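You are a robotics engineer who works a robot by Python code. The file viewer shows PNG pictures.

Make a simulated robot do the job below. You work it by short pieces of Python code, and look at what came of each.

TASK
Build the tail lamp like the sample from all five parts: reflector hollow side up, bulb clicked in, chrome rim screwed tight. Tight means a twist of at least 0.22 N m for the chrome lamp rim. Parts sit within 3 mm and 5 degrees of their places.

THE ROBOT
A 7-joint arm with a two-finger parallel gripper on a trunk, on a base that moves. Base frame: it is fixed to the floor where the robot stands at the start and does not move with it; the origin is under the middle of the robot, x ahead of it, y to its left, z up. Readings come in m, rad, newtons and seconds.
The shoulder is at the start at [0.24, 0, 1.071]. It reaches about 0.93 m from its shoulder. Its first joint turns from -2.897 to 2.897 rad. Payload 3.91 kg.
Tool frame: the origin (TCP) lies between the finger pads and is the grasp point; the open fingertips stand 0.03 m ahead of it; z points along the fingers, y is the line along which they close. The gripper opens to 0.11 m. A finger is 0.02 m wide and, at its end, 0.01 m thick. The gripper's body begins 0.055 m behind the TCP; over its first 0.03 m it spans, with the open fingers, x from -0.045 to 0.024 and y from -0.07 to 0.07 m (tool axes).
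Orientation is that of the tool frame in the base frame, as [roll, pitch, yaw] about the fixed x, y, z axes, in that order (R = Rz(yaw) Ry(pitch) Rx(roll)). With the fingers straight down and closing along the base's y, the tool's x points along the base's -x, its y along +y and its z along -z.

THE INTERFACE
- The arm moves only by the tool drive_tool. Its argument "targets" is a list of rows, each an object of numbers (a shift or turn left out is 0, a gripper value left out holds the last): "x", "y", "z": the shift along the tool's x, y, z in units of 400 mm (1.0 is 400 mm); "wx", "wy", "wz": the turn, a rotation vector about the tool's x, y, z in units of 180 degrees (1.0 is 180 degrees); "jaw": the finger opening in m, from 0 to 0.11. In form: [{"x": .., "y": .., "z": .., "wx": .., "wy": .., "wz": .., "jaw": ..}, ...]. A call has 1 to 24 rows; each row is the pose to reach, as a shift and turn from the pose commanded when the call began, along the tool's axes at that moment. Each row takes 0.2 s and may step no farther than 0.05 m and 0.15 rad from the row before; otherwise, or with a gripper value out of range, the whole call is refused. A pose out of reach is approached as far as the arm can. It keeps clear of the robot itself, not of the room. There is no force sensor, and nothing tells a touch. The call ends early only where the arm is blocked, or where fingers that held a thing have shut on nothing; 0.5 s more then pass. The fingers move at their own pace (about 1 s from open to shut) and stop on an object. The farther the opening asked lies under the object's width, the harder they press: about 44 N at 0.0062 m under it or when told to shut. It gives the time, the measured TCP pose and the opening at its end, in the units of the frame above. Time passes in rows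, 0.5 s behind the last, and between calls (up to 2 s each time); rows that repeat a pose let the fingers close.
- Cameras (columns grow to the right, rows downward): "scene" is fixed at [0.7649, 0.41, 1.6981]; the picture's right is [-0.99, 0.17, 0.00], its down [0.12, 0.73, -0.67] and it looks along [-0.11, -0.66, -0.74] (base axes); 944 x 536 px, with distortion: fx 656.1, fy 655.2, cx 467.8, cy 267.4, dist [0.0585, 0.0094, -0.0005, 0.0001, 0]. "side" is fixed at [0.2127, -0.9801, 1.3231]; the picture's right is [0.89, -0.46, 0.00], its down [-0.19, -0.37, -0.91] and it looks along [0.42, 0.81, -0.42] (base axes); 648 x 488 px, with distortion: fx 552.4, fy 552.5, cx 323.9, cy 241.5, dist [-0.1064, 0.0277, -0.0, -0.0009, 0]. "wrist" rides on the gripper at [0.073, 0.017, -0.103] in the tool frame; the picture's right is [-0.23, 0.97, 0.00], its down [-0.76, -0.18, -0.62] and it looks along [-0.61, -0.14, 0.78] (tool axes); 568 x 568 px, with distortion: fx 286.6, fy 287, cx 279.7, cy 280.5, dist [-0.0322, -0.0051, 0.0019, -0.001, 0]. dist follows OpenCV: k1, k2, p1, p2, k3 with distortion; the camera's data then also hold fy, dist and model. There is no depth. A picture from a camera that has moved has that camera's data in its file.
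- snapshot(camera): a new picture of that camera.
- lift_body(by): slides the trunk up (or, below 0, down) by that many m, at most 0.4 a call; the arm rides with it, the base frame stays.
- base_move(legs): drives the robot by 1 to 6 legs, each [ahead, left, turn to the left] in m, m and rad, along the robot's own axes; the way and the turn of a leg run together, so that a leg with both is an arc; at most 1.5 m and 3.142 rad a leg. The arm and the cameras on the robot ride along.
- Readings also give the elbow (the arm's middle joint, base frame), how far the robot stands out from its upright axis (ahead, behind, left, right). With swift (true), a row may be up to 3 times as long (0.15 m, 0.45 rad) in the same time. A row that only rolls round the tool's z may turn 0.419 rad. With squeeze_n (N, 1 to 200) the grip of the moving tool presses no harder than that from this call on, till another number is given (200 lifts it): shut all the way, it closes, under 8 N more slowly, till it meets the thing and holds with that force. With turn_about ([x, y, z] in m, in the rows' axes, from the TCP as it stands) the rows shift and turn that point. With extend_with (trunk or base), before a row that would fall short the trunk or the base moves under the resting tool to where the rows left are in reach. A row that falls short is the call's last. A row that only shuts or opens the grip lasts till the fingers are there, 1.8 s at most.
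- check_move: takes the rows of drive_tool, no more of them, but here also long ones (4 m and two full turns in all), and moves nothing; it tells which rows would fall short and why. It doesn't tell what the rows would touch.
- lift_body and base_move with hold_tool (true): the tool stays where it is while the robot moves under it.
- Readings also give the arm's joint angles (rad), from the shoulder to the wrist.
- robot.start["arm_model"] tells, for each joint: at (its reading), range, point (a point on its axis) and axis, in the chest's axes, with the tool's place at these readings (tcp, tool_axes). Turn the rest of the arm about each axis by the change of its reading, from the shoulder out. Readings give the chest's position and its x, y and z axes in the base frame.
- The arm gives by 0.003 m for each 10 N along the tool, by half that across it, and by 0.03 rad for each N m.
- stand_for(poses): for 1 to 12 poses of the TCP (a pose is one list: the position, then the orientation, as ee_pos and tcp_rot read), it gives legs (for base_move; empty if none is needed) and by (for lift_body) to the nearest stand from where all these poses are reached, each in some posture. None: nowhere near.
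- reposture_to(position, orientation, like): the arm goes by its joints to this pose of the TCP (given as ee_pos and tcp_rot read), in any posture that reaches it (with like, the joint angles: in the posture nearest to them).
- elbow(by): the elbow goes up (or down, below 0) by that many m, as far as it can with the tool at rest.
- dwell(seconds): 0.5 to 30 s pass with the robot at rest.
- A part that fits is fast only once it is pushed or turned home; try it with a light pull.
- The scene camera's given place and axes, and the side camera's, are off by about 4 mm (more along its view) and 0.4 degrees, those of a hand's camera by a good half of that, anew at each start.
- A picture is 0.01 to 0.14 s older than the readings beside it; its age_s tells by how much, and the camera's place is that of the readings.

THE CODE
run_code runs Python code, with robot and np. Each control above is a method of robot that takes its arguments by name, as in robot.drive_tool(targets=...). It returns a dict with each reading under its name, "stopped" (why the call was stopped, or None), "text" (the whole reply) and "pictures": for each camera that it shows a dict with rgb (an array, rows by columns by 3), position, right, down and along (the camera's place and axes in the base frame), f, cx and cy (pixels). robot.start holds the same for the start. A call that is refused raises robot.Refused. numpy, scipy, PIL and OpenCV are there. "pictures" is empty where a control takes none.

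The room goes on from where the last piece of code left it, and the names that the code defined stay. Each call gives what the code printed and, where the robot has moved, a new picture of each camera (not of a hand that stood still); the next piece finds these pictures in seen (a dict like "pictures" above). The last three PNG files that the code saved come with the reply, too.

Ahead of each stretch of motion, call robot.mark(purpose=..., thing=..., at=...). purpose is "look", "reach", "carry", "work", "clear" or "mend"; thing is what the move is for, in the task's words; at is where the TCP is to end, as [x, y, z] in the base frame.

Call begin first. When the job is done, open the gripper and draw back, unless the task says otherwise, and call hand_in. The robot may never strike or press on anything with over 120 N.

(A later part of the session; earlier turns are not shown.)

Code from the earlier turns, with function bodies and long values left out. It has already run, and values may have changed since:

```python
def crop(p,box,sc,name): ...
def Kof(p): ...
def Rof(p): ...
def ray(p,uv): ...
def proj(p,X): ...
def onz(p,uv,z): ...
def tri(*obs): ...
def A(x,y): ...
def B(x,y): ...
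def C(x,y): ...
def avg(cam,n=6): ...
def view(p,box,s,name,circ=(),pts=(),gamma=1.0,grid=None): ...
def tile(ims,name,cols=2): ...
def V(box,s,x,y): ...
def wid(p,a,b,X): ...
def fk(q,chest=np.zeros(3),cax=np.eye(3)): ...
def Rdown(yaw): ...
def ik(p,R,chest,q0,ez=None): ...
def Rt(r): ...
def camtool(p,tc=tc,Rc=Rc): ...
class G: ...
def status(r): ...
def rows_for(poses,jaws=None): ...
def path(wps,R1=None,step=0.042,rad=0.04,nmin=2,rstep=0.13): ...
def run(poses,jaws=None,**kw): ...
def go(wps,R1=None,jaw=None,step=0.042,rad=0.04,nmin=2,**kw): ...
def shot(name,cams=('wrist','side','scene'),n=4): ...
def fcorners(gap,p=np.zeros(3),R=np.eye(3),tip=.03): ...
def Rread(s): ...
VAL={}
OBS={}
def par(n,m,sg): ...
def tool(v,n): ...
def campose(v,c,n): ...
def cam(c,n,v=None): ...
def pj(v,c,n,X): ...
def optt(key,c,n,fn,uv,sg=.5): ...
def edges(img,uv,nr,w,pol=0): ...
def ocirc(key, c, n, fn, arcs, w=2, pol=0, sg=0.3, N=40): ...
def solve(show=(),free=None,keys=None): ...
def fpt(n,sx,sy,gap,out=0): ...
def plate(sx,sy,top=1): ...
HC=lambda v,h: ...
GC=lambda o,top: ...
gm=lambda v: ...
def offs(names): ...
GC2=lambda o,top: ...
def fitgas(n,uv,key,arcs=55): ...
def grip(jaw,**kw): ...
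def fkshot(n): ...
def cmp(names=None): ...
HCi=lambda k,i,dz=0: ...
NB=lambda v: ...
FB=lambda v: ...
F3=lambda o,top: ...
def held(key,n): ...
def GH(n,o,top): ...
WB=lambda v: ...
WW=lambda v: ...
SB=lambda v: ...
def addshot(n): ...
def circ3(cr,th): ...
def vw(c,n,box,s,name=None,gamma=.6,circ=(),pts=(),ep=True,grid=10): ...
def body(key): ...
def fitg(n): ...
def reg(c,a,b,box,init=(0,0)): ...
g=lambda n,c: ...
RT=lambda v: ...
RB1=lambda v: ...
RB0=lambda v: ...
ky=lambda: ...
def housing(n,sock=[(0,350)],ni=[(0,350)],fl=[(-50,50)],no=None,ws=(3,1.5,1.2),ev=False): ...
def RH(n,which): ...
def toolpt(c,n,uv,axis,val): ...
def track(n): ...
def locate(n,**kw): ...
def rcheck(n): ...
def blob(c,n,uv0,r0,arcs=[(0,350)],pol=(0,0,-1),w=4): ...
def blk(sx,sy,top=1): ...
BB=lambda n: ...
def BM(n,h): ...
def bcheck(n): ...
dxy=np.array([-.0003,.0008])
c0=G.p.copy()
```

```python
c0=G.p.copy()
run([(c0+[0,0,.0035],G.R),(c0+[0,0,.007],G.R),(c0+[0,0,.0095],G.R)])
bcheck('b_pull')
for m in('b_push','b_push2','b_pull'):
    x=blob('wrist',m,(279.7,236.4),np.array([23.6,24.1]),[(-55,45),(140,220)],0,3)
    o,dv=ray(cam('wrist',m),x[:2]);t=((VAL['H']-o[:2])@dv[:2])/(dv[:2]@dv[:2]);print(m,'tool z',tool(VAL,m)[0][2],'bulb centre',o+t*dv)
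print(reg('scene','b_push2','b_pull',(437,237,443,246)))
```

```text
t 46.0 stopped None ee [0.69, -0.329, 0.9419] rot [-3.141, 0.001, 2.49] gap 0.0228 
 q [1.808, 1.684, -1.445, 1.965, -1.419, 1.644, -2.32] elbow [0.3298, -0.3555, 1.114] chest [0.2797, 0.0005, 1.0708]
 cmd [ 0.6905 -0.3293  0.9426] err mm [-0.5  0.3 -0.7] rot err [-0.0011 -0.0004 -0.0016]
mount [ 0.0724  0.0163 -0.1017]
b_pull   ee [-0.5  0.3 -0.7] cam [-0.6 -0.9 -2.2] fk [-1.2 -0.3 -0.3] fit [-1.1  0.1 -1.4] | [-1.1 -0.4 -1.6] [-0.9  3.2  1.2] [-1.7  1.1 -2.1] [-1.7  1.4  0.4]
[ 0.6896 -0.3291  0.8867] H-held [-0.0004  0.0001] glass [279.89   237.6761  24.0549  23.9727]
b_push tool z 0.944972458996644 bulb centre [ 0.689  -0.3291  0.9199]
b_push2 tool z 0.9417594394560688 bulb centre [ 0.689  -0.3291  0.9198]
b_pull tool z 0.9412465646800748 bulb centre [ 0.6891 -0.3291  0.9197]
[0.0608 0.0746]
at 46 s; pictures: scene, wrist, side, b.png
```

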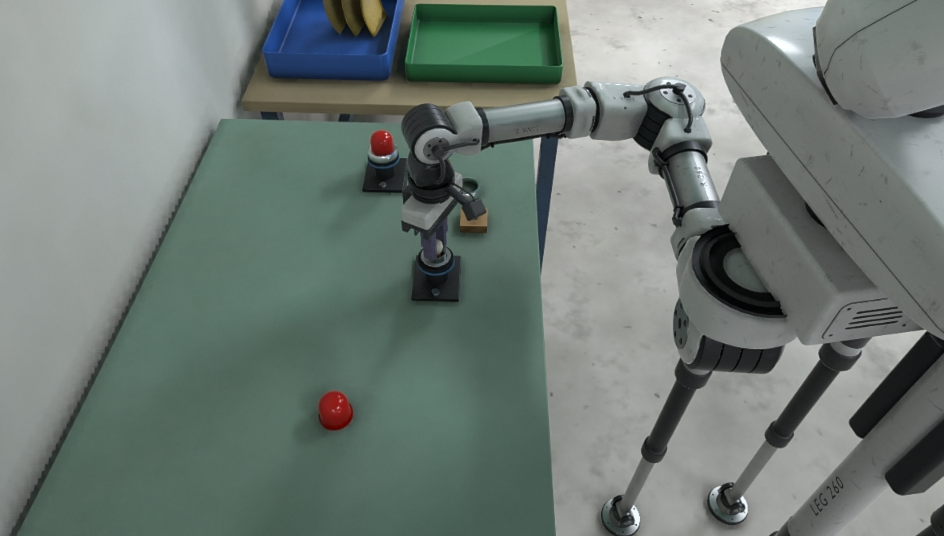

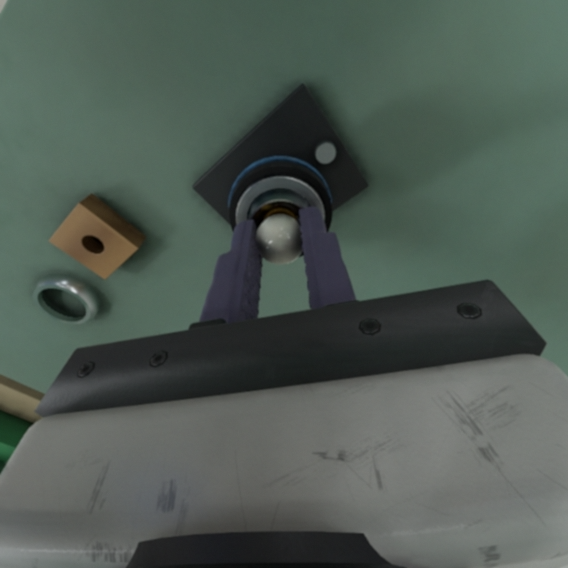

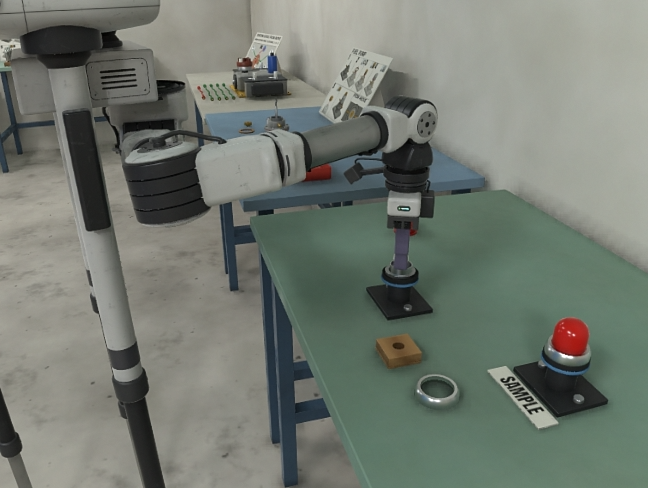

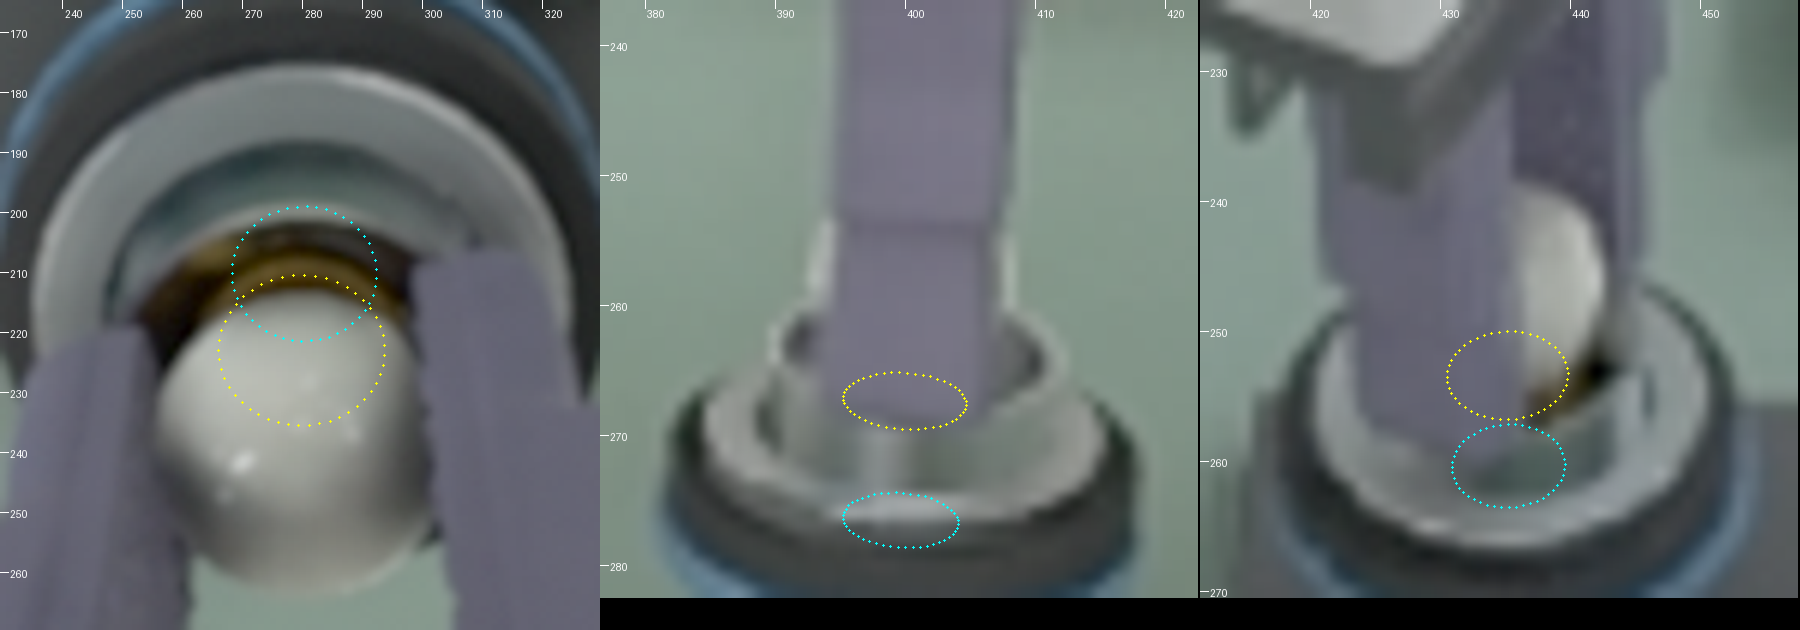

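```python
G.r=robot.dwell(seconds=.5);status(G.r)
bcheck('b_pull2')
def bulbz(m):
    x=blob('wrist',m,(279.7,236.4),np.array([23.6,24.1]),[(-55,45),(140,220)],0,3)
    o,dv=ray(cam('wrist',m),x[:2]);t=((VAL['H']-o[:2])@dv[:2])/(dv[:2]@dv[:2]);print(m,'tool z',tool(VAL,m)[0][2],'bulb centre',o+t*dv)
bulbz('b_pull2')
for m in('b_mouth','b_in','b_push','b_push2','b_pull','b_pull2'): print(m,'chest',reg('side','b_over',m,(85,55,135,100)),reg('scene','b_over',m,(835,290,900,335)))
```

```text
t 46.5 stopped None ee [0.6901, -0.329, 0.9422] rot [-3.141, 0.001, 2.489] gap 0.0228 
 q [1.808, 1.684, -1.445, 1.965, -1.419, 1.644, -2.318] elbow [0.3298, -0.3555, 1.114] chest [0.2797, 0.0005, 1.071]
 cmd [ 0.6905 -0.3293  0.9426] err mm [-0.4  0.3 -0.4] rot err [-0.0011 -0.0004 -0.0026]
mount [ 0.0723  0.0162 -0.1018]
b_pull2  ee [-0.4  0.3 -0.4] cam [-0.5 -1.  -1.8] fk [-1.2 -0.3 -0.3] fit [-1.   0.1 -1.4] | [-1.1 -0.4 -2.6] [-0.6  2.6  0.3] [-1.7  1.1 -4.1] [-1.1  2.  -1.6]
[ 0.6896 -0.3291  0.8867] H-held [-0.0004  0.0001] glass [280.006  237.7105  24.0374  23.9731]
b_pull2 tool z 0.9412489473855701 bulb centre [ 0.6891 -0.3291  0.9198]
b_mouth chest [ 0.0546 -0.0092] [0.0507 0.0531]
b_in chest [ 0.0151 -0.0082] [0.0283 0.0485]
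b_push chest [-0.8211 -0.4026] [1.9167 0.088 ]
b_push2 chest [-0.8469 -0.1968] [1.7276 0.2564]
b_pull chest [0.2403 0.2292] [-0.3935  0.2353]
b_pull2 chest [0.3148 0.08  ] [-0.3555  0.0497]
at 47 s; pictures: scene, wrist, side, b.png
```

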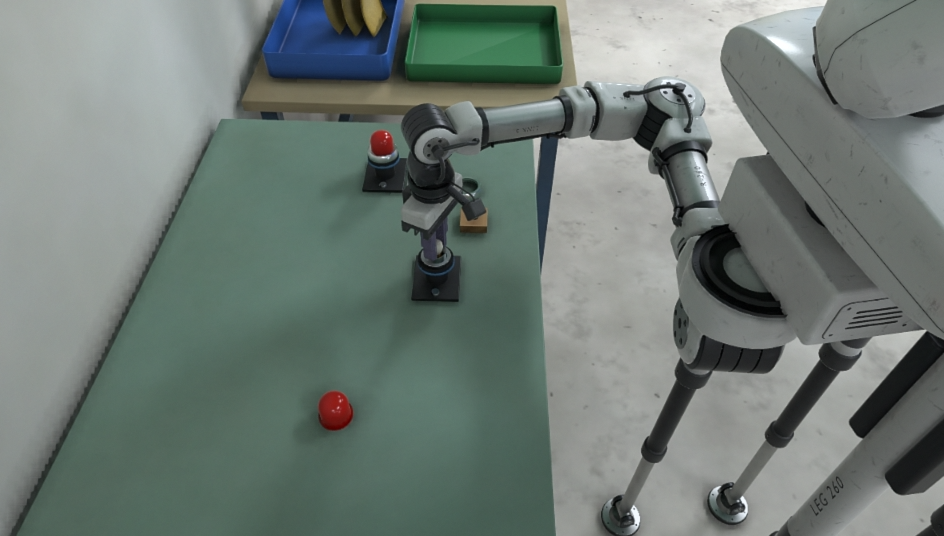

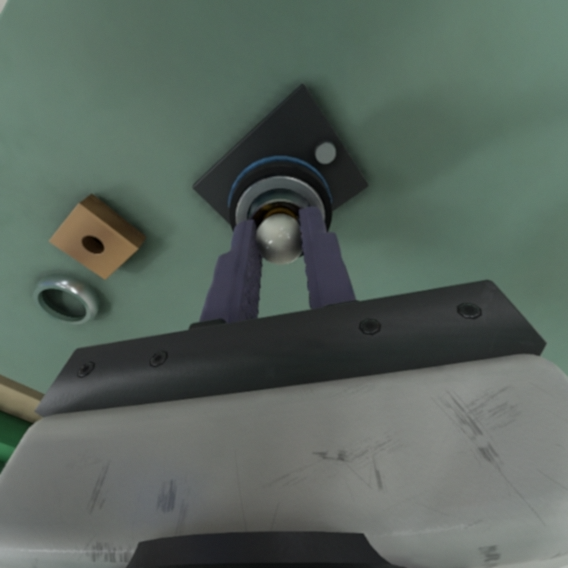

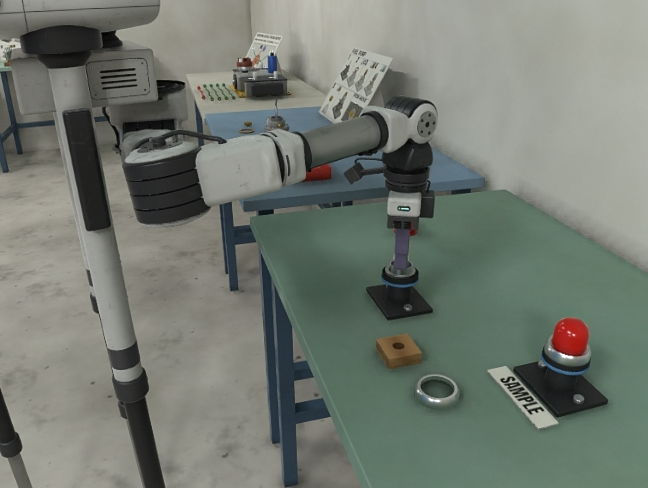

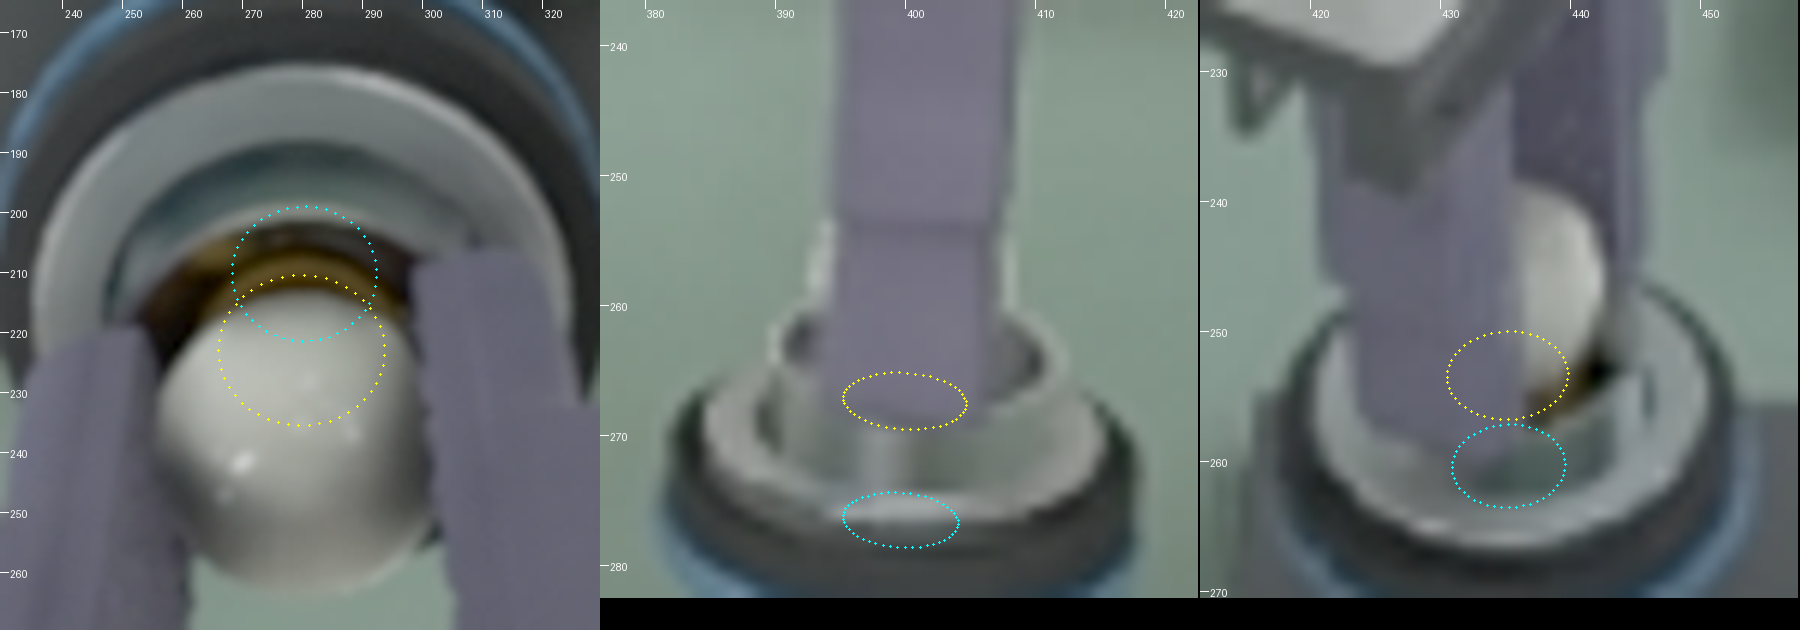

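```python
robot.mark(purpose='clear',thing='bulb',at=[.689,-.329,.985])
grip(.078)
locate('b_rel',sock=None,ni=None,fl=[(-65,65)],no=[(-65,65)]);bulbz('b_rel')
L=np.array([.8699,-.0946]);d=np.array([-.0013,0,.0015])
robot.mark(purpose='reach',thing='red lens',at=[*L.tolist(),.886])
ps=path([[G.p[0],G.p[1],.995],np.r_[L-d[:2],.975],np.r_[L-d[:2],.93]],rad=.04)
run(ps)
n='l_hover';shot(n);addshot(n);cmp([n])
cc=[(*L,.8404,.0248),(*L,.8434,.0248),(*L,.872,.021)]
vw('wrist',n,(215,130,345,270),6,'a.png',gamma=.7,circ=cc)
tile([vw('side',n,(372,240,428,296),12,pts=[[*VAL['H'],.9198]]),vw('scene',n,(407,226,463,282),12,pts=[[*VAL['H'],.9198]])],'b.png')
```

```text
t 47.9 stopped None ee [0.6888, -0.3298, 0.9453] rot [-3.139, 0.003, 2.489] gap 0.0782 
 q [1.806, 1.686, -1.44, 1.962, -1.415, 1.648, -2.32] elbow [0.331, -0.3553, 1.1168] chest [0.2794, 0.0007, 1.0711]
 cmd [ 0.6905 -0.3293  0.9426] err mm [-1.7 -0.5  2.7] rot err [-0.0039 -0.0008 -0.0026]
mount [ 0.073   0.0179 -0.1024]
b_rel    ee [-1.7 -0.5  2.7] cam [-1.3  0.3  1.6] fk [-0.6 -0.3  2.3] fit [-1.  -0.2  1.6] | [-3.9 -0.8 -2.6] [0.5 2.8 0. ] [-1.2  0.9 -2.2] [-2.   0.6 -1.3]
b_rel tool z 0.9442237302013838 bulb centre [ 0.6891 -0.3291  0.9225]
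t 50.6 stopped None ee [0.8707, -0.0959, 0.9301] rot [-3.139, 0.001, 2.489] gap 0.0782 
 q [1.1, 1.747, -1.546, 1.792, -1.395, 1.559, -1.792] elbow [0.5721, -0.2985, 1.1356] chest [0.2795, 0.0006, 1.0711]
 cmd [ 0.8712 -0.0946  0.93  ] err mm [-0.5 -1.3  0.1] rot err [-0.0027  0.0008 -0.0026]
mount [ 0.0731  0.0164 -0.1036]
l_hover  ee [-0.5 -1.3  0.1] cam [-1.  -1.9  0.5] fk [-0.1 -2.5  1. ] fit [-0.7 -1.8  0.7] | [-2.7  0.8 -2.6] [-0.6  2.4 -1.9] [-3.   1.1 -6.8] [-2.1  1.8 -3.1]
at 51 s; pictures: scene, wrist, side, a.png, b.png
```

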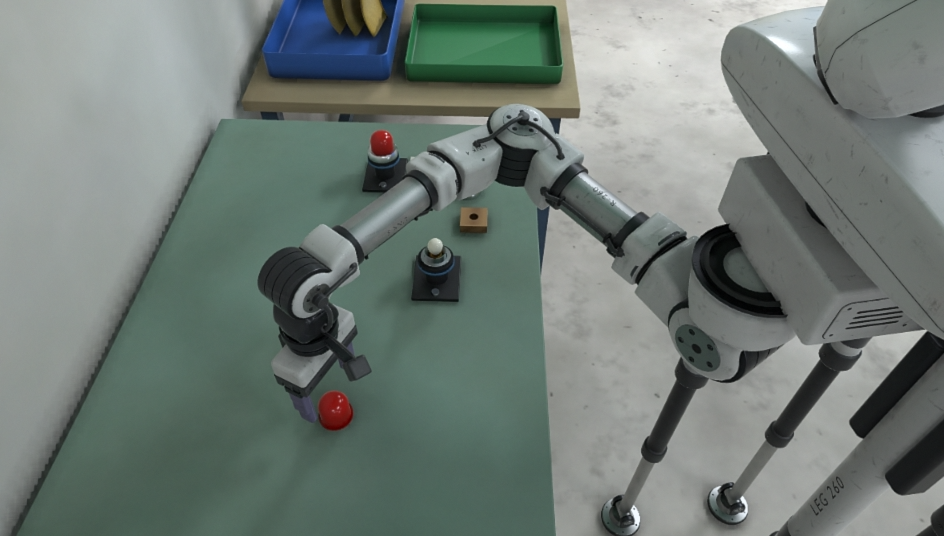

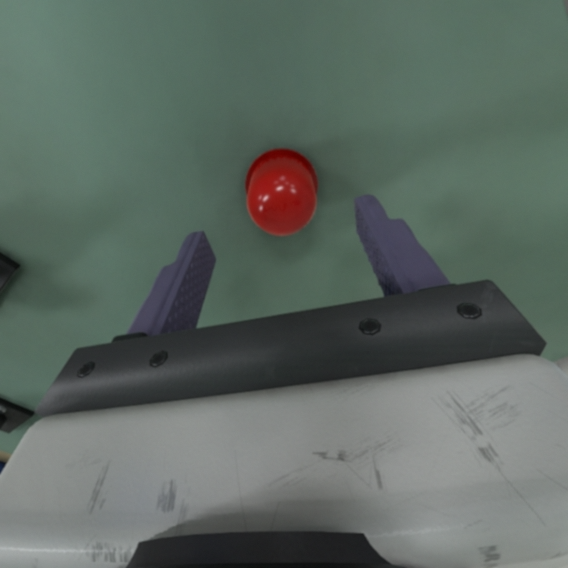

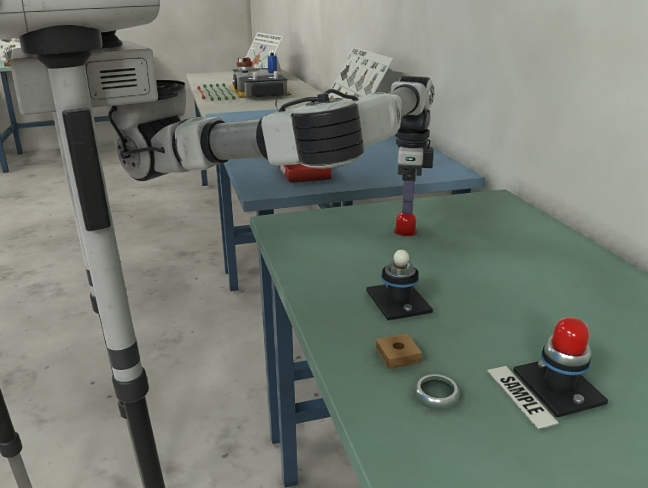

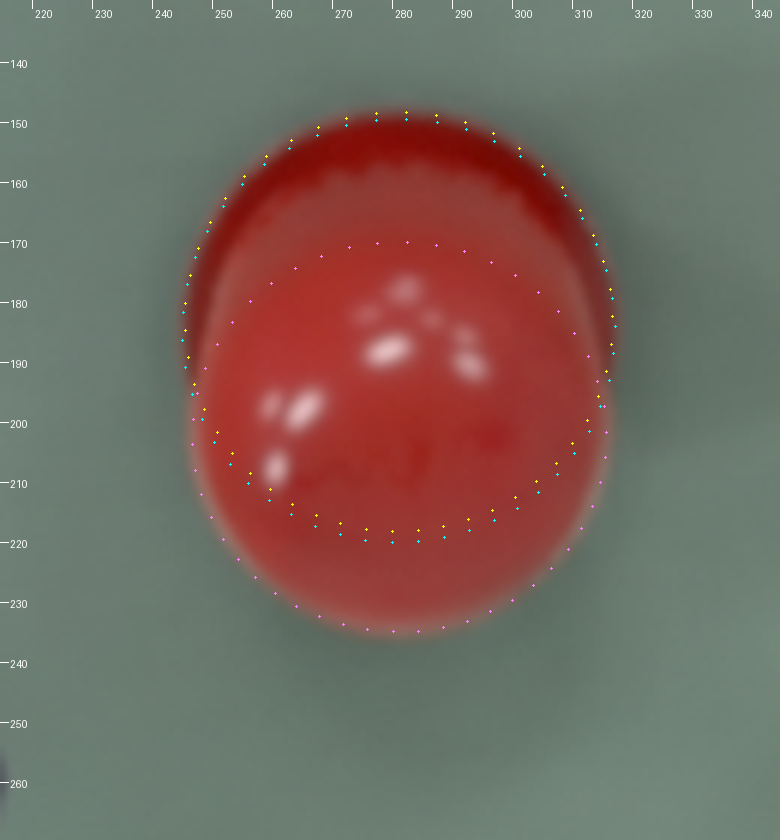

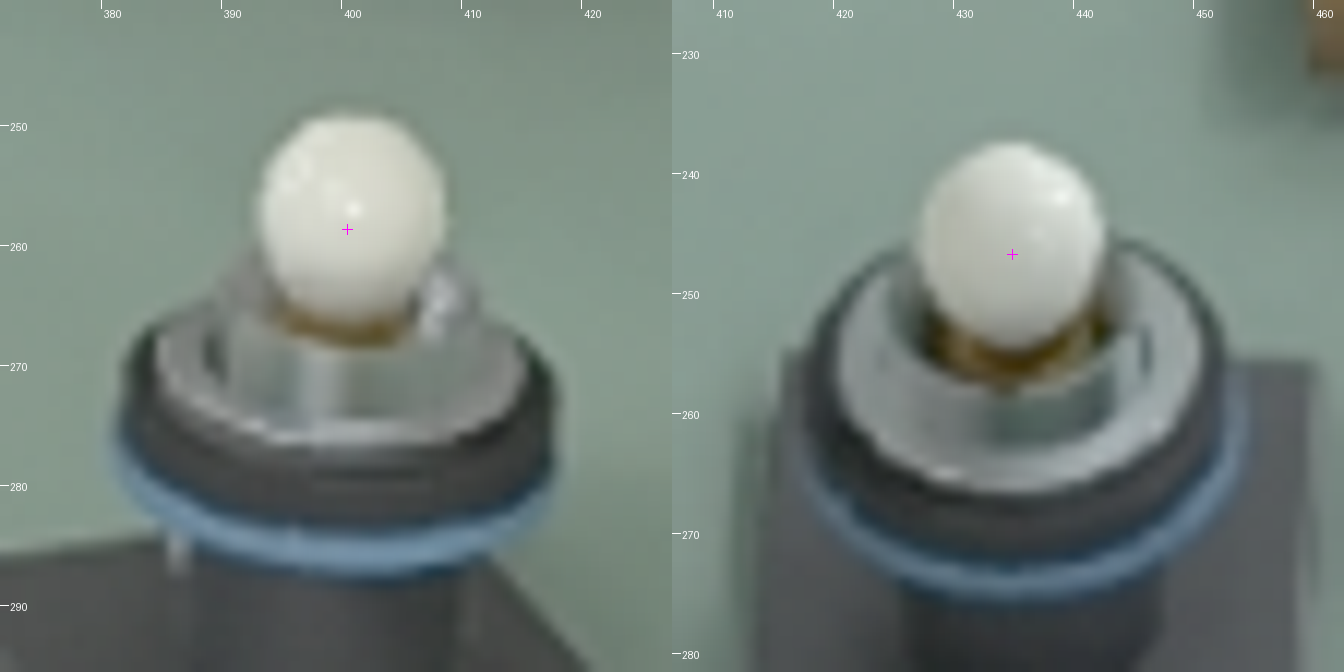

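```python
ms=('b_push','b_pull2','b_rel','l_hover')
P_=[[*VAL['H'],.9198]]
tile([vw('scene',m,(420,230,452,264),14,pts=P_,ep=False) for m in ms]+[vw('side',m,(384,242,416,276),14,pts=P_,ep=False) for m in ms],'a.png',4)
tile([vw('wrist',m,(230,165,330,275),6,pts=P_,ep=False) for m in ms[:3]],'b.png',3)
a=blob('scene','l_hover',(434.9,246),np.array([7.7,8.6]),pol=-1,w=2);b=blob('side','l_hover',(400.8,257.5),np.array([7.8,8.8]),pol=-1,w=2)
print(a,b,tri((cam('scene','l_hover'),a[:2]),(cam('side','l_hover'),b[:2])))
for m in ms[1:]: print(m,reg('scene','b_push',m,(437,237,443,246)))
```

```text
[434.6762 245.8083   7.5431   8.2149] [400.8005 257.4716   7.5651   8.3587] (array([ 0.6894, -0.3292,  0.922 ]), [0.0, 0.0])
b_pull2 [ 0.074  -0.0111]
b_rel [-0.8801 -1.7646]
l_hover [-1.5121 -2.1468]
at 51 s; pictures: a.png, b.png
```

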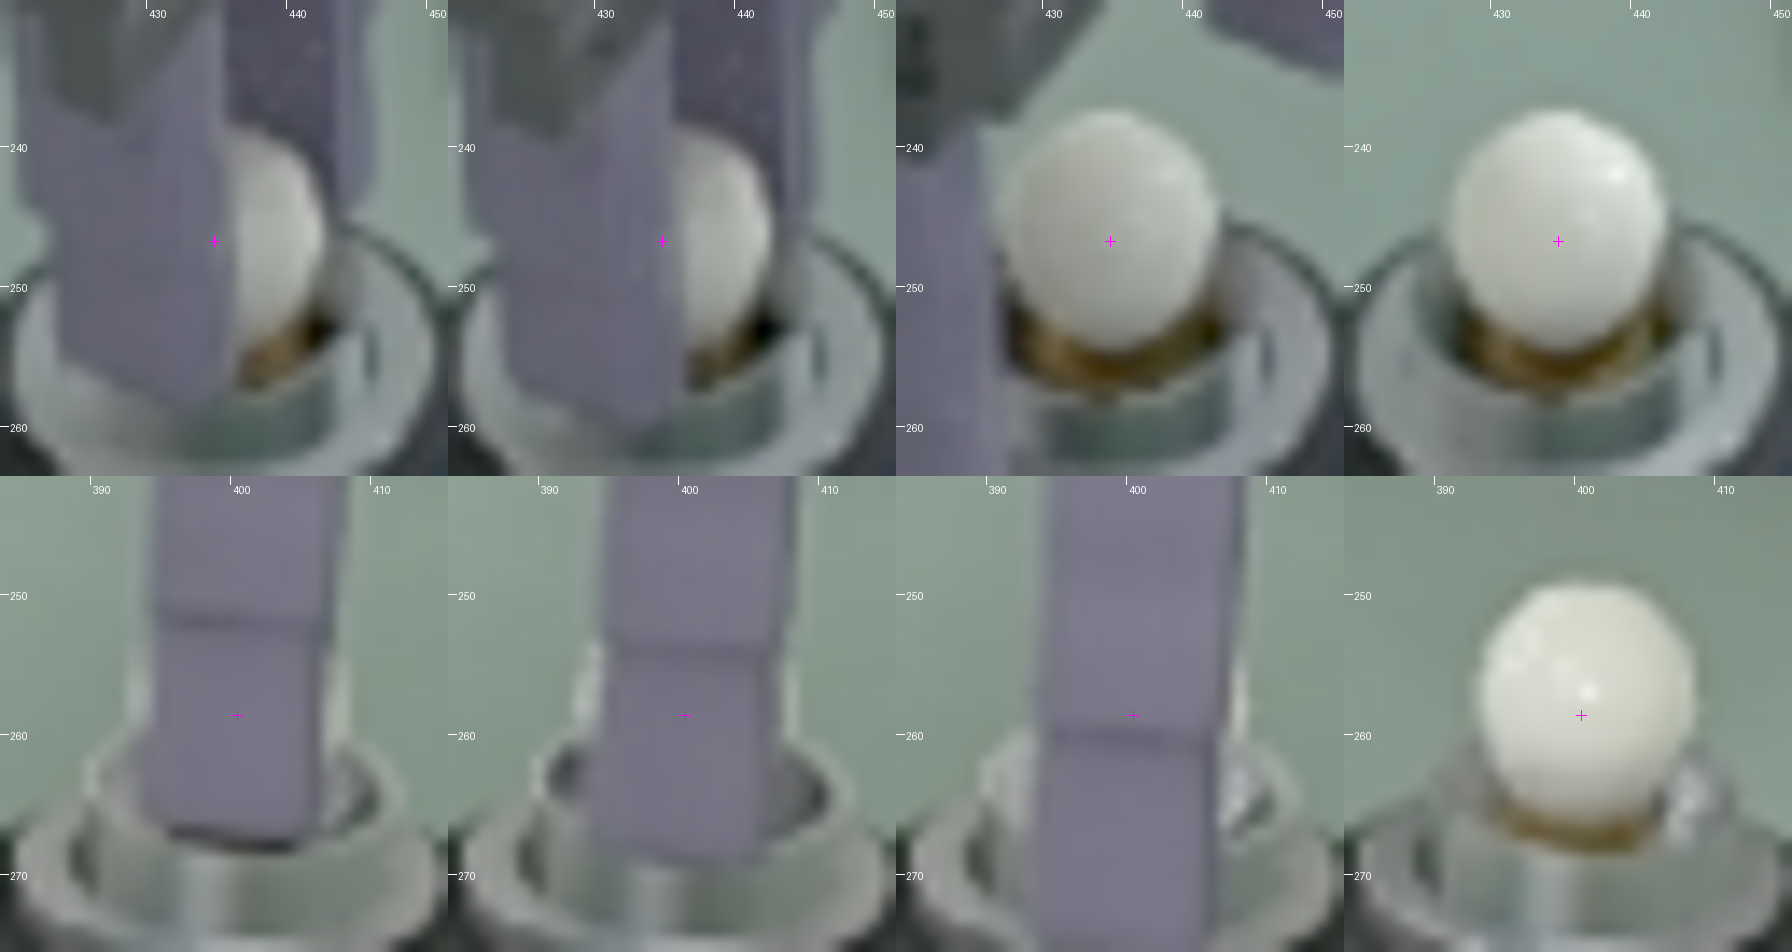

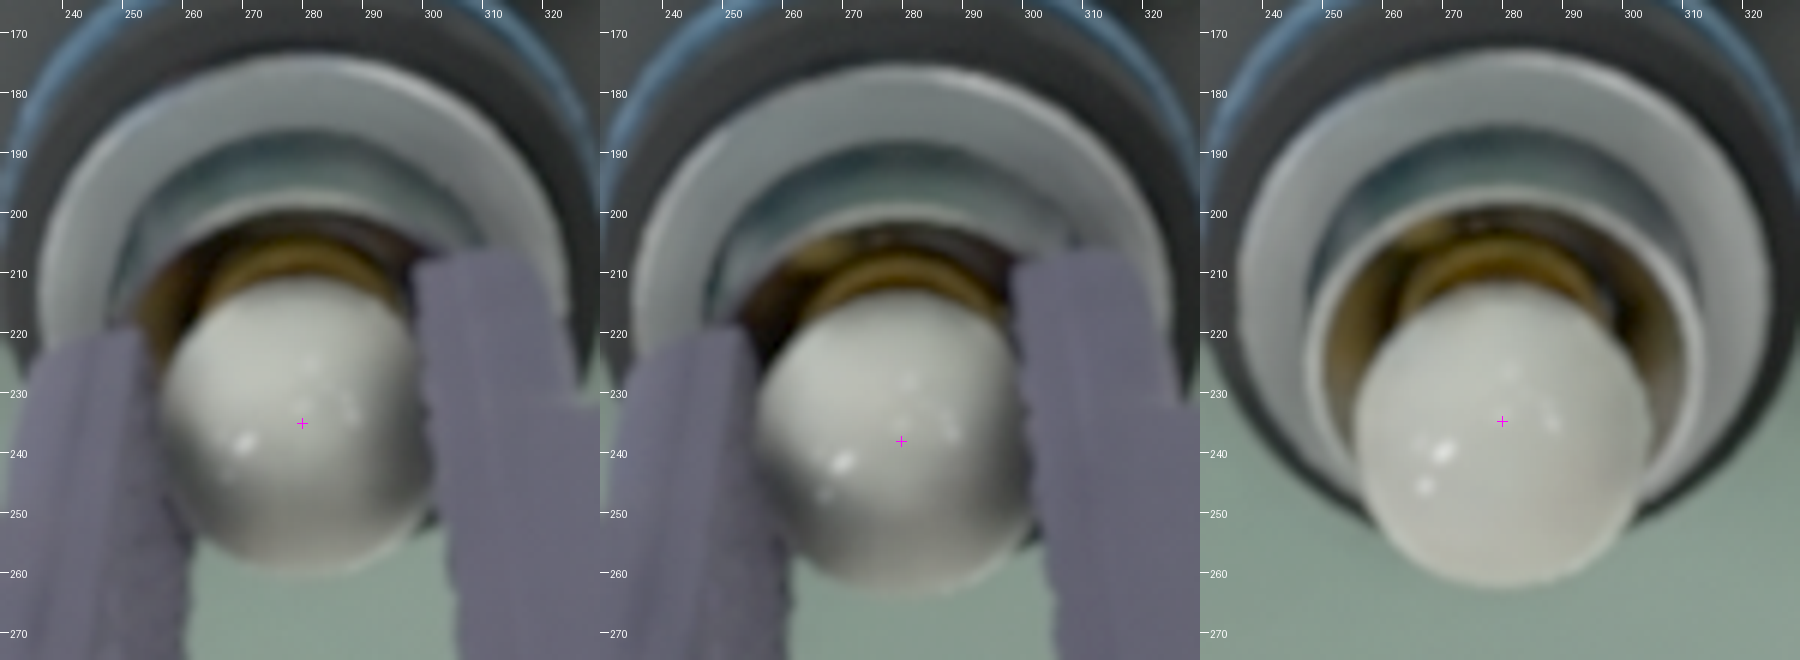

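```python
dH=np.array([-.0012,0.0002,.0018]);tg=np.array([.6893,-.3291,.947])
robot.mark(purpose='mend',thing='bulb',at=tg.tolist())
ps=path([[G.p[0]-.01,G.p[1]-.013,.965],np.r_[tg[:2],.998]-dH,tg-dH],rad=.035)
run(ps,[None]*2+[.052]*(len(ps)-2))
n='b2_down';locate(n,sock=None,ni=None,fl=[(-65,65)],no=[(-100,100)]);bulbz(n)
p,R=tool(VAL,n);print('bulb in tool',R.T@(np.array([.6893,-.3291,.922])-p))
vw('wrist',n,(205,150,355,280),5,'a.png',gamma=.7,pts=[[.6893,-.3291,.922]])
```

```text
t 53.3 stopped None ee [0.6889, -0.3302, 0.9461] rot [3.138, 0.004, 2.49] gap 0.0538 
 q [1.812, 1.681, -1.431, 1.963, -1.415, 1.651, -2.321] elbow [0.3278, -0.355, 1.1146] chest [0.2794, 0.0007, 1.0711]
 cmd [ 0.6905 -0.3293  0.9452] err mm [-1.6 -0.9  0.9] rot err [ 0.0004 -0.0054 -0.0016]
mount [ 0.0737  0.0176 -0.1032]
b2_down  ee [-1.6 -0.9  0.9] cam [-2.  -0.3  0.9] fk [-1.7 -1.2  1.8] fit [-1.8 -0.5  1.1] | [ 0.4 -5.4 -1.6] [ 1.5 -2.4 -0.2] [ 0.9 -5.9 -5.2] [ 1.2 -5.4 -1.3]
b2_down tool z 0.9463472078548496 bulb centre [ 0.689  -0.3291  0.9226]
bulb in tool [0.     0.0008 0.0244]
at 53 s; pictures: scene, wrist, side, a.png
```

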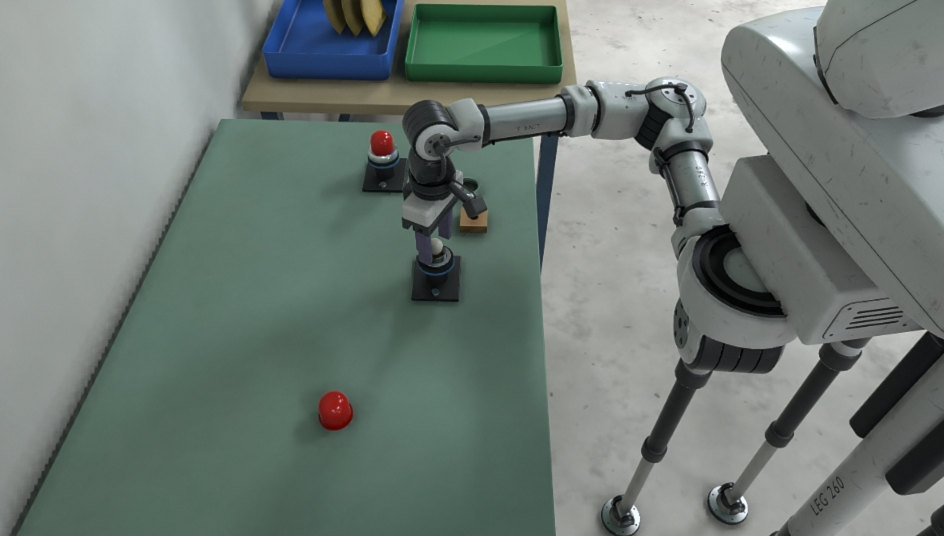

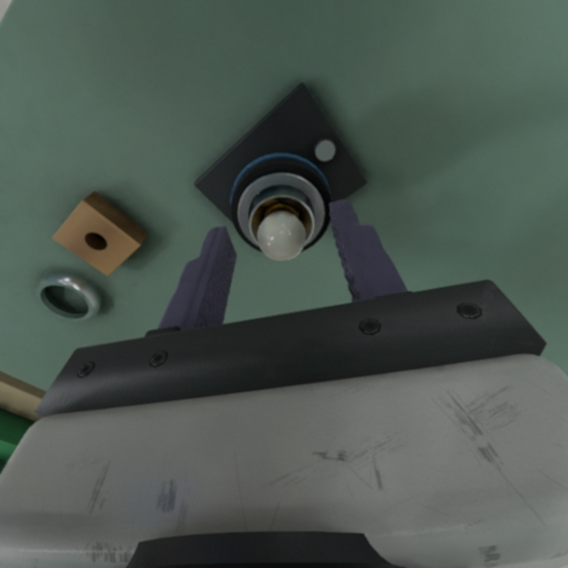

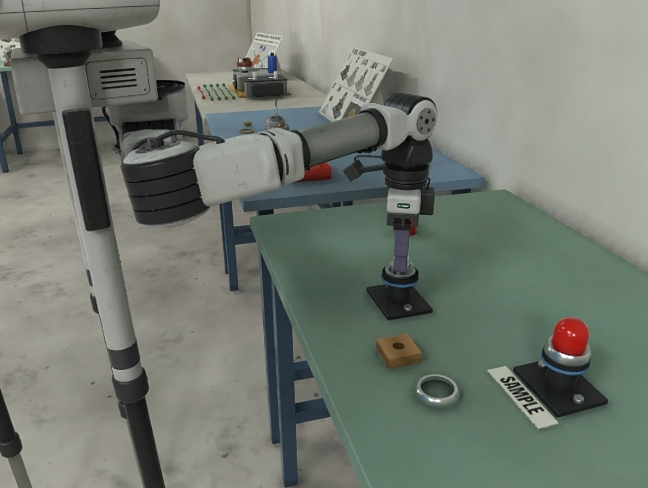

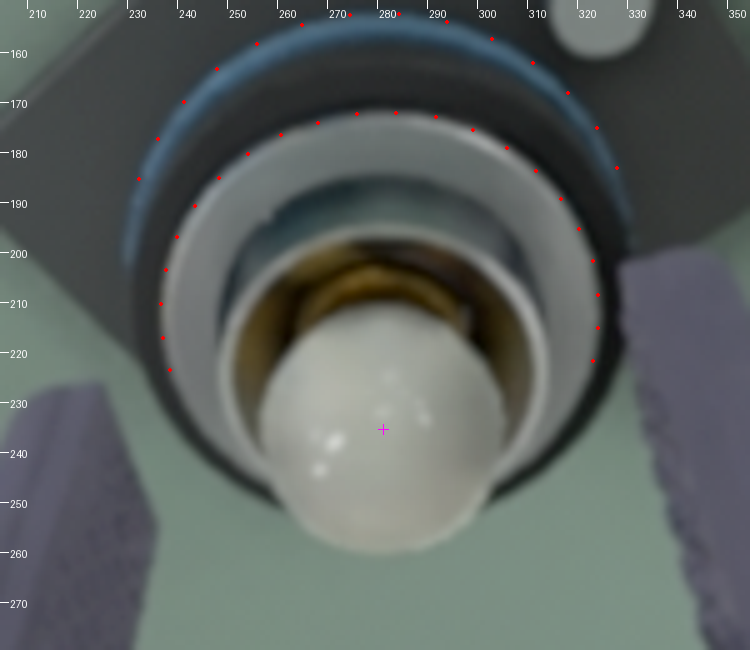

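```python
q=G.p+G.R@np.array([0,.0006,0])
r=run([(q,G.R)]*2,[None,0],squeeze_n=28)
def bstate(n):
    locate(n,sock=None,ni=None,fl=[(-65,65)],no=[(-65,65)]);bulbz(n)
    print('  lean',reg('side','b2_down',n,(85,55,135,100)),reg('scene','b2_down',n,(835,290,900,335)),'bulb in scene',reg('scene','b_push',n,(437,237,443,246)))
bstate('b2_grip')
run([(G.p+[0,0,.002],G.R)])
bstate('b2_try')
```

```text
t 55.0 stopped None ee [0.6905, -0.3298, 0.9465] rot [3.139, 0.003, 2.489] gap 0.0224 
 q [1.808, 1.681, -1.433, 1.962, -1.417, 1.651, -2.321] elbow [0.3296, -0.3561, 1.115] chest [0.2794, 0.0007, 1.0711]
 cmd [ 0.6909 -0.3288  0.9452] err mm [-0.4 -1.   1.3] rot err [ 0.0002 -0.004  -0.0026]
mount [ 0.0737  0.0166 -0.1035]
b2_grip  ee [-0.4 -1.   1.3] cam [-0.8 -1.   1.7] fk [-0.9 -1.2  1.1] fit [-1.2 -1.1  0.7] | [ 0.2 -4.  -2.6] [ 1.7 -4.7  1.3] [-0.5 -4.4 -2.6] [ 0.5 -4.8 -0.5]
b2_grip tool z 0.9459170138144144 bulb centre [ 0.6887 -0.3294  0.9218]
  lean [0.0131 0.0094] [-0.0011  0.0322] bulb in scene [-0.1323 -0.754 ]
t 55.6 stopped None ee [0.6906, -0.3297, 0.9482] rot [3.137, 0.004, 2.491] gap 0.0226 
 q [1.808, 1.684, -1.428, 1.96, -1.414, 1.653, -2.321] elbow [0.33, -0.3534, 1.1142] chest [0.2794, 0.0007, 1.0711]
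 cmd [ 0.6909 -0.3288  0.9472] err mm [-0.3 -0.9  1. ] rot err [ 0.0012 -0.006  -0.0006]
mount [ 0.0739  0.0158 -0.1037]
b2_try   ee [-0.3 -0.9  1. ] cam [-2.  -1.7  1.5] fk [-0.6 -1.7  1.8] fit [-1.2 -1.1  0.9] | [ 1.2 -6.  -0.6] [ 1.3 -2.5 -0.6] [-1.7 -6.3 -3.8] [-0.2 -5.2 -0.5]
b2_try tool z 0.948079854233935 bulb centre [ 0.6888 -0.3293  0.9241]
  lean [0.0021 0.0051] [0.0175 0.0321] bulb in scene [-0.2247 -1.5987]
at 56 s; pictures: scene, wrist, side
```

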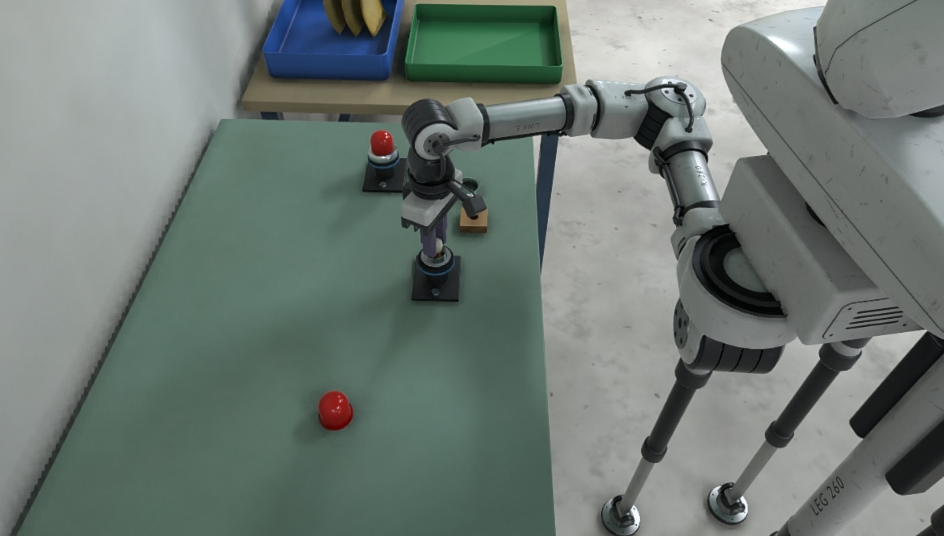

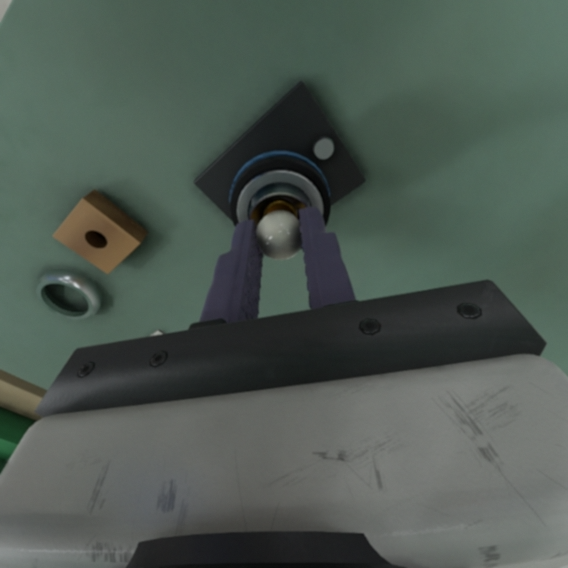

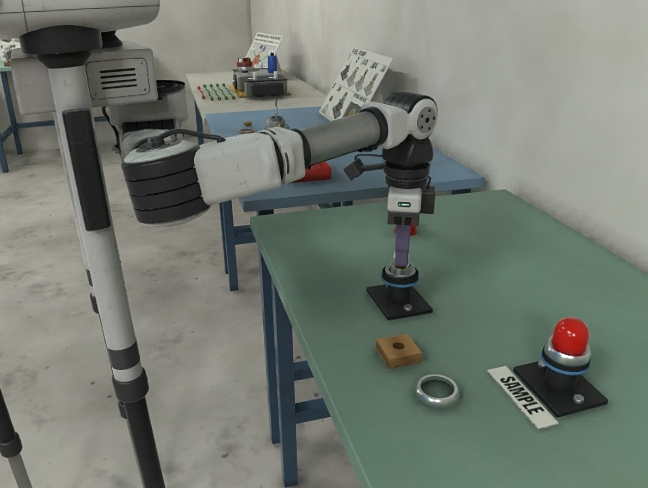

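```python
go([G.p+[-.0002,.0003,.011]],step=.006)
n='b2_clear';locate(n,sock=[(-60,60)],ni=None,fl=[(-65,65)],no=[(-65,65)]);bulbz(n)
par('bb2',[.0003,0,.0547],[.0008,.0008,.0003]);B2=lambda v:(*held('bb2','b2_clear')(v),v['bbr'][0])
ocirc('bb','wrist',n,B2,[(-50,50)],1.3,(-1,-1,0),N=90)
solve(['bb2'],free=['bb2','T'+n],keys=[k for k in OBS if k[2]==n])
print(held('bb2',n)(VAL),'H-held',VAL['H']-held('bb2',n)(VAL)[:2])
hc=[f(VAL) for f in(HCi('sock',2),B2)]
tile([vw('wrist',n,(250,175,310,235),10,ep=False),vw('wrist',n,(250,175,310,235),10,circ=hc),vw('side',n,(385,243,415,273),20,circ=hc)],'b.png',3)
```

```text
t 56.4 stopped None ee [0.6891, -0.3286, 0.959] rot [-3.141, 0.005, 2.489] gap 0.0226 
 q [1.806, 1.698, -1.412, 1.958, -1.396, 1.665, -2.318] elbow [0.3271, -0.3548, 1.122] chest [0.2794, 0.0005, 1.0711]
 cmd [ 0.6907 -0.3285  0.9582] err mm [-1.6 -0.1  0.8] rot err [-0.0035 -0.0036 -0.0026]
mount [ 0.0724  0.0177 -0.1021]
b2_clear ee [-1.6 -0.1  0.8] cam [-0.5  0.  -0.3] fk [-0.7 -0.2  0.4] fit [-0.9 -0.1 -0.2] | [-3.5 -3.6 -2.6] [-1.1 -3.5 -0.9] [-3.1 -4.  -3.2] [-3.  -4.3 -0.6]
b2_clear tool z 0.9580289353582169 bulb centre [ 0.6894 -0.3288  0.9324]
bb2 [-0.0001 -0.0004  0.0547] +-mm [0.19 0.3  0.3 ]
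bad: [(('trkcorner', 'scene', 'b2_clear'), 1.6), (('so', 'wrist', 'b2_clear'), 1.4), (('si', 'wrist', 'b2_clear'), 1.6)]
[ 0.6899 -0.3292  0.9034] H-held [-0.0007  0.0001]
at 56 s; pictures: scene, wrist, side, b.png
```

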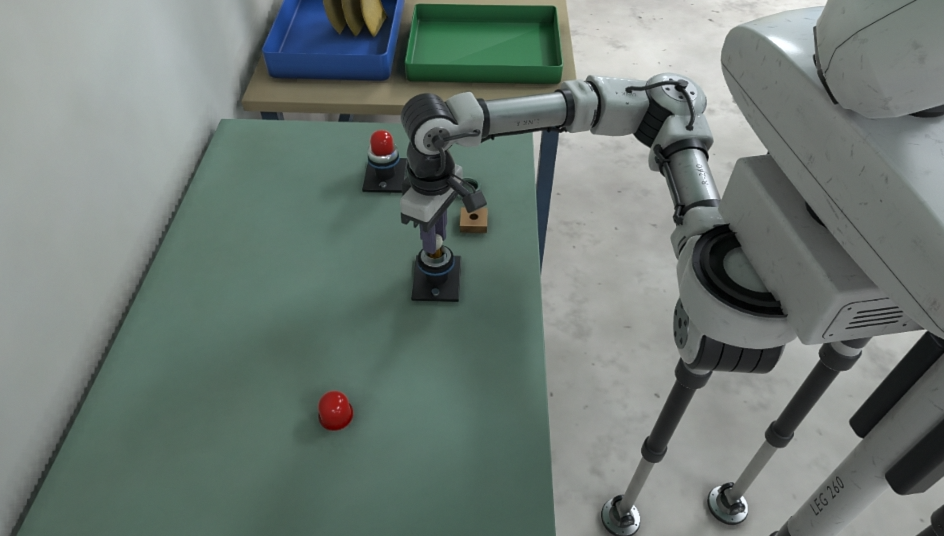

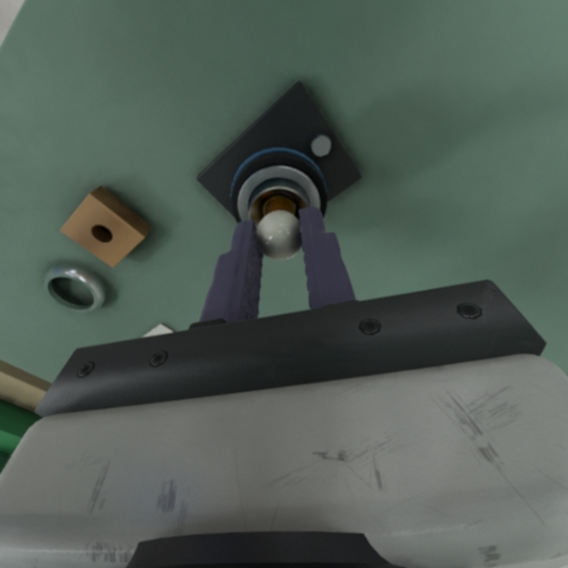

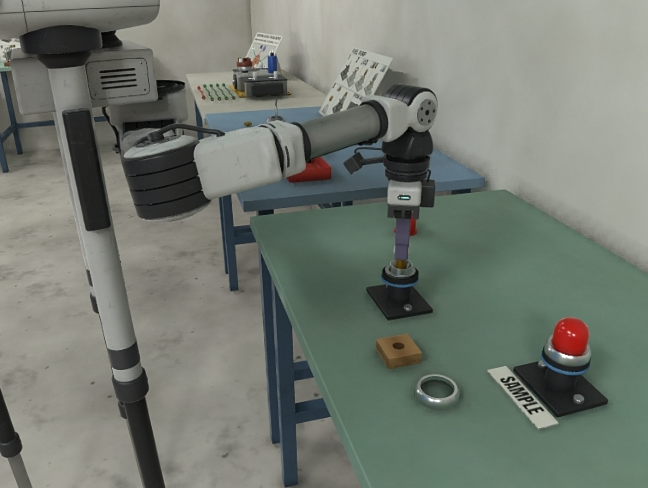

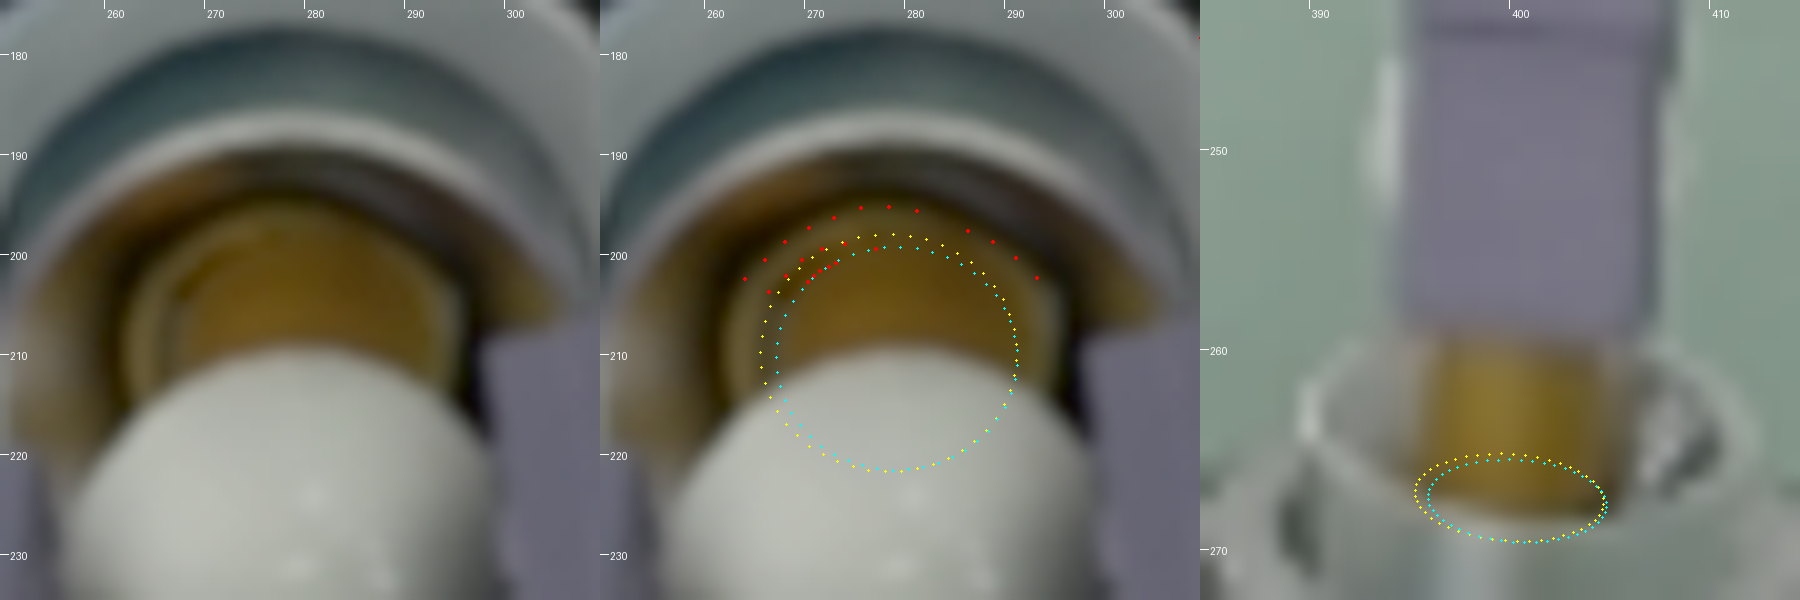

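```python
for k in [k for k in OBS if k[2]=='b2_clear' and k[0] in('bb','si')]: OBS.pop(k)
c0=G.p.copy();dd=G.R@np.array([-.0001,-.0008,0])
run([(c0+dd,G.R),(c0+dd+[0,0,-.001],G.R),(c0+dd+[0,0,-.004],G.R)])
n='b2_in';bstate(n)
tile([vw('wrist',n,(240,170,320,265),6,ep=False),vw('side',n,(385,243,415,273),19)],'b.png',2)
```

```text
t 57.3 stopped None ee [0.6895, -0.329, 0.9552] rot [3.14, 0.007, 2.49] gap 0.0226 
 q [1.81, 1.693, -1.415, 1.96, -1.4, 1.662, -2.321] elbow [0.3282, -0.3544, 1.1229] chest [0.2795, 0.0006, 1.0711]
 cmd [ 0.6903 -0.3292  0.9542] err mm [-0.8  0.2  1. ] rot err [-0.003  -0.0065 -0.0016]
mount [ 0.0729  0.0153 -0.1026]
b2_in    ee [-0.8  0.2  1. ] cam [-1.9 -1.1  0.2] fk [-1.3 -0.3  1.9] fit [-1.2  0.1  1.3] | [-3.  -6.5 -1.6] [ 1.3 -3.  -0.3] [-1.3 -5.6 -3. ] [-0.6 -5.4  0.1]
b2_in tool z 0.955530232003435 bulb centre [ 0.6889 -0.3293  0.9297]
  lean [0.0849 0.0286] [-0.1643  0.0373] bulb in scene [-0.0107 -4.5086]
at 57 s; pictures: scene, wrist, side, b.png
```

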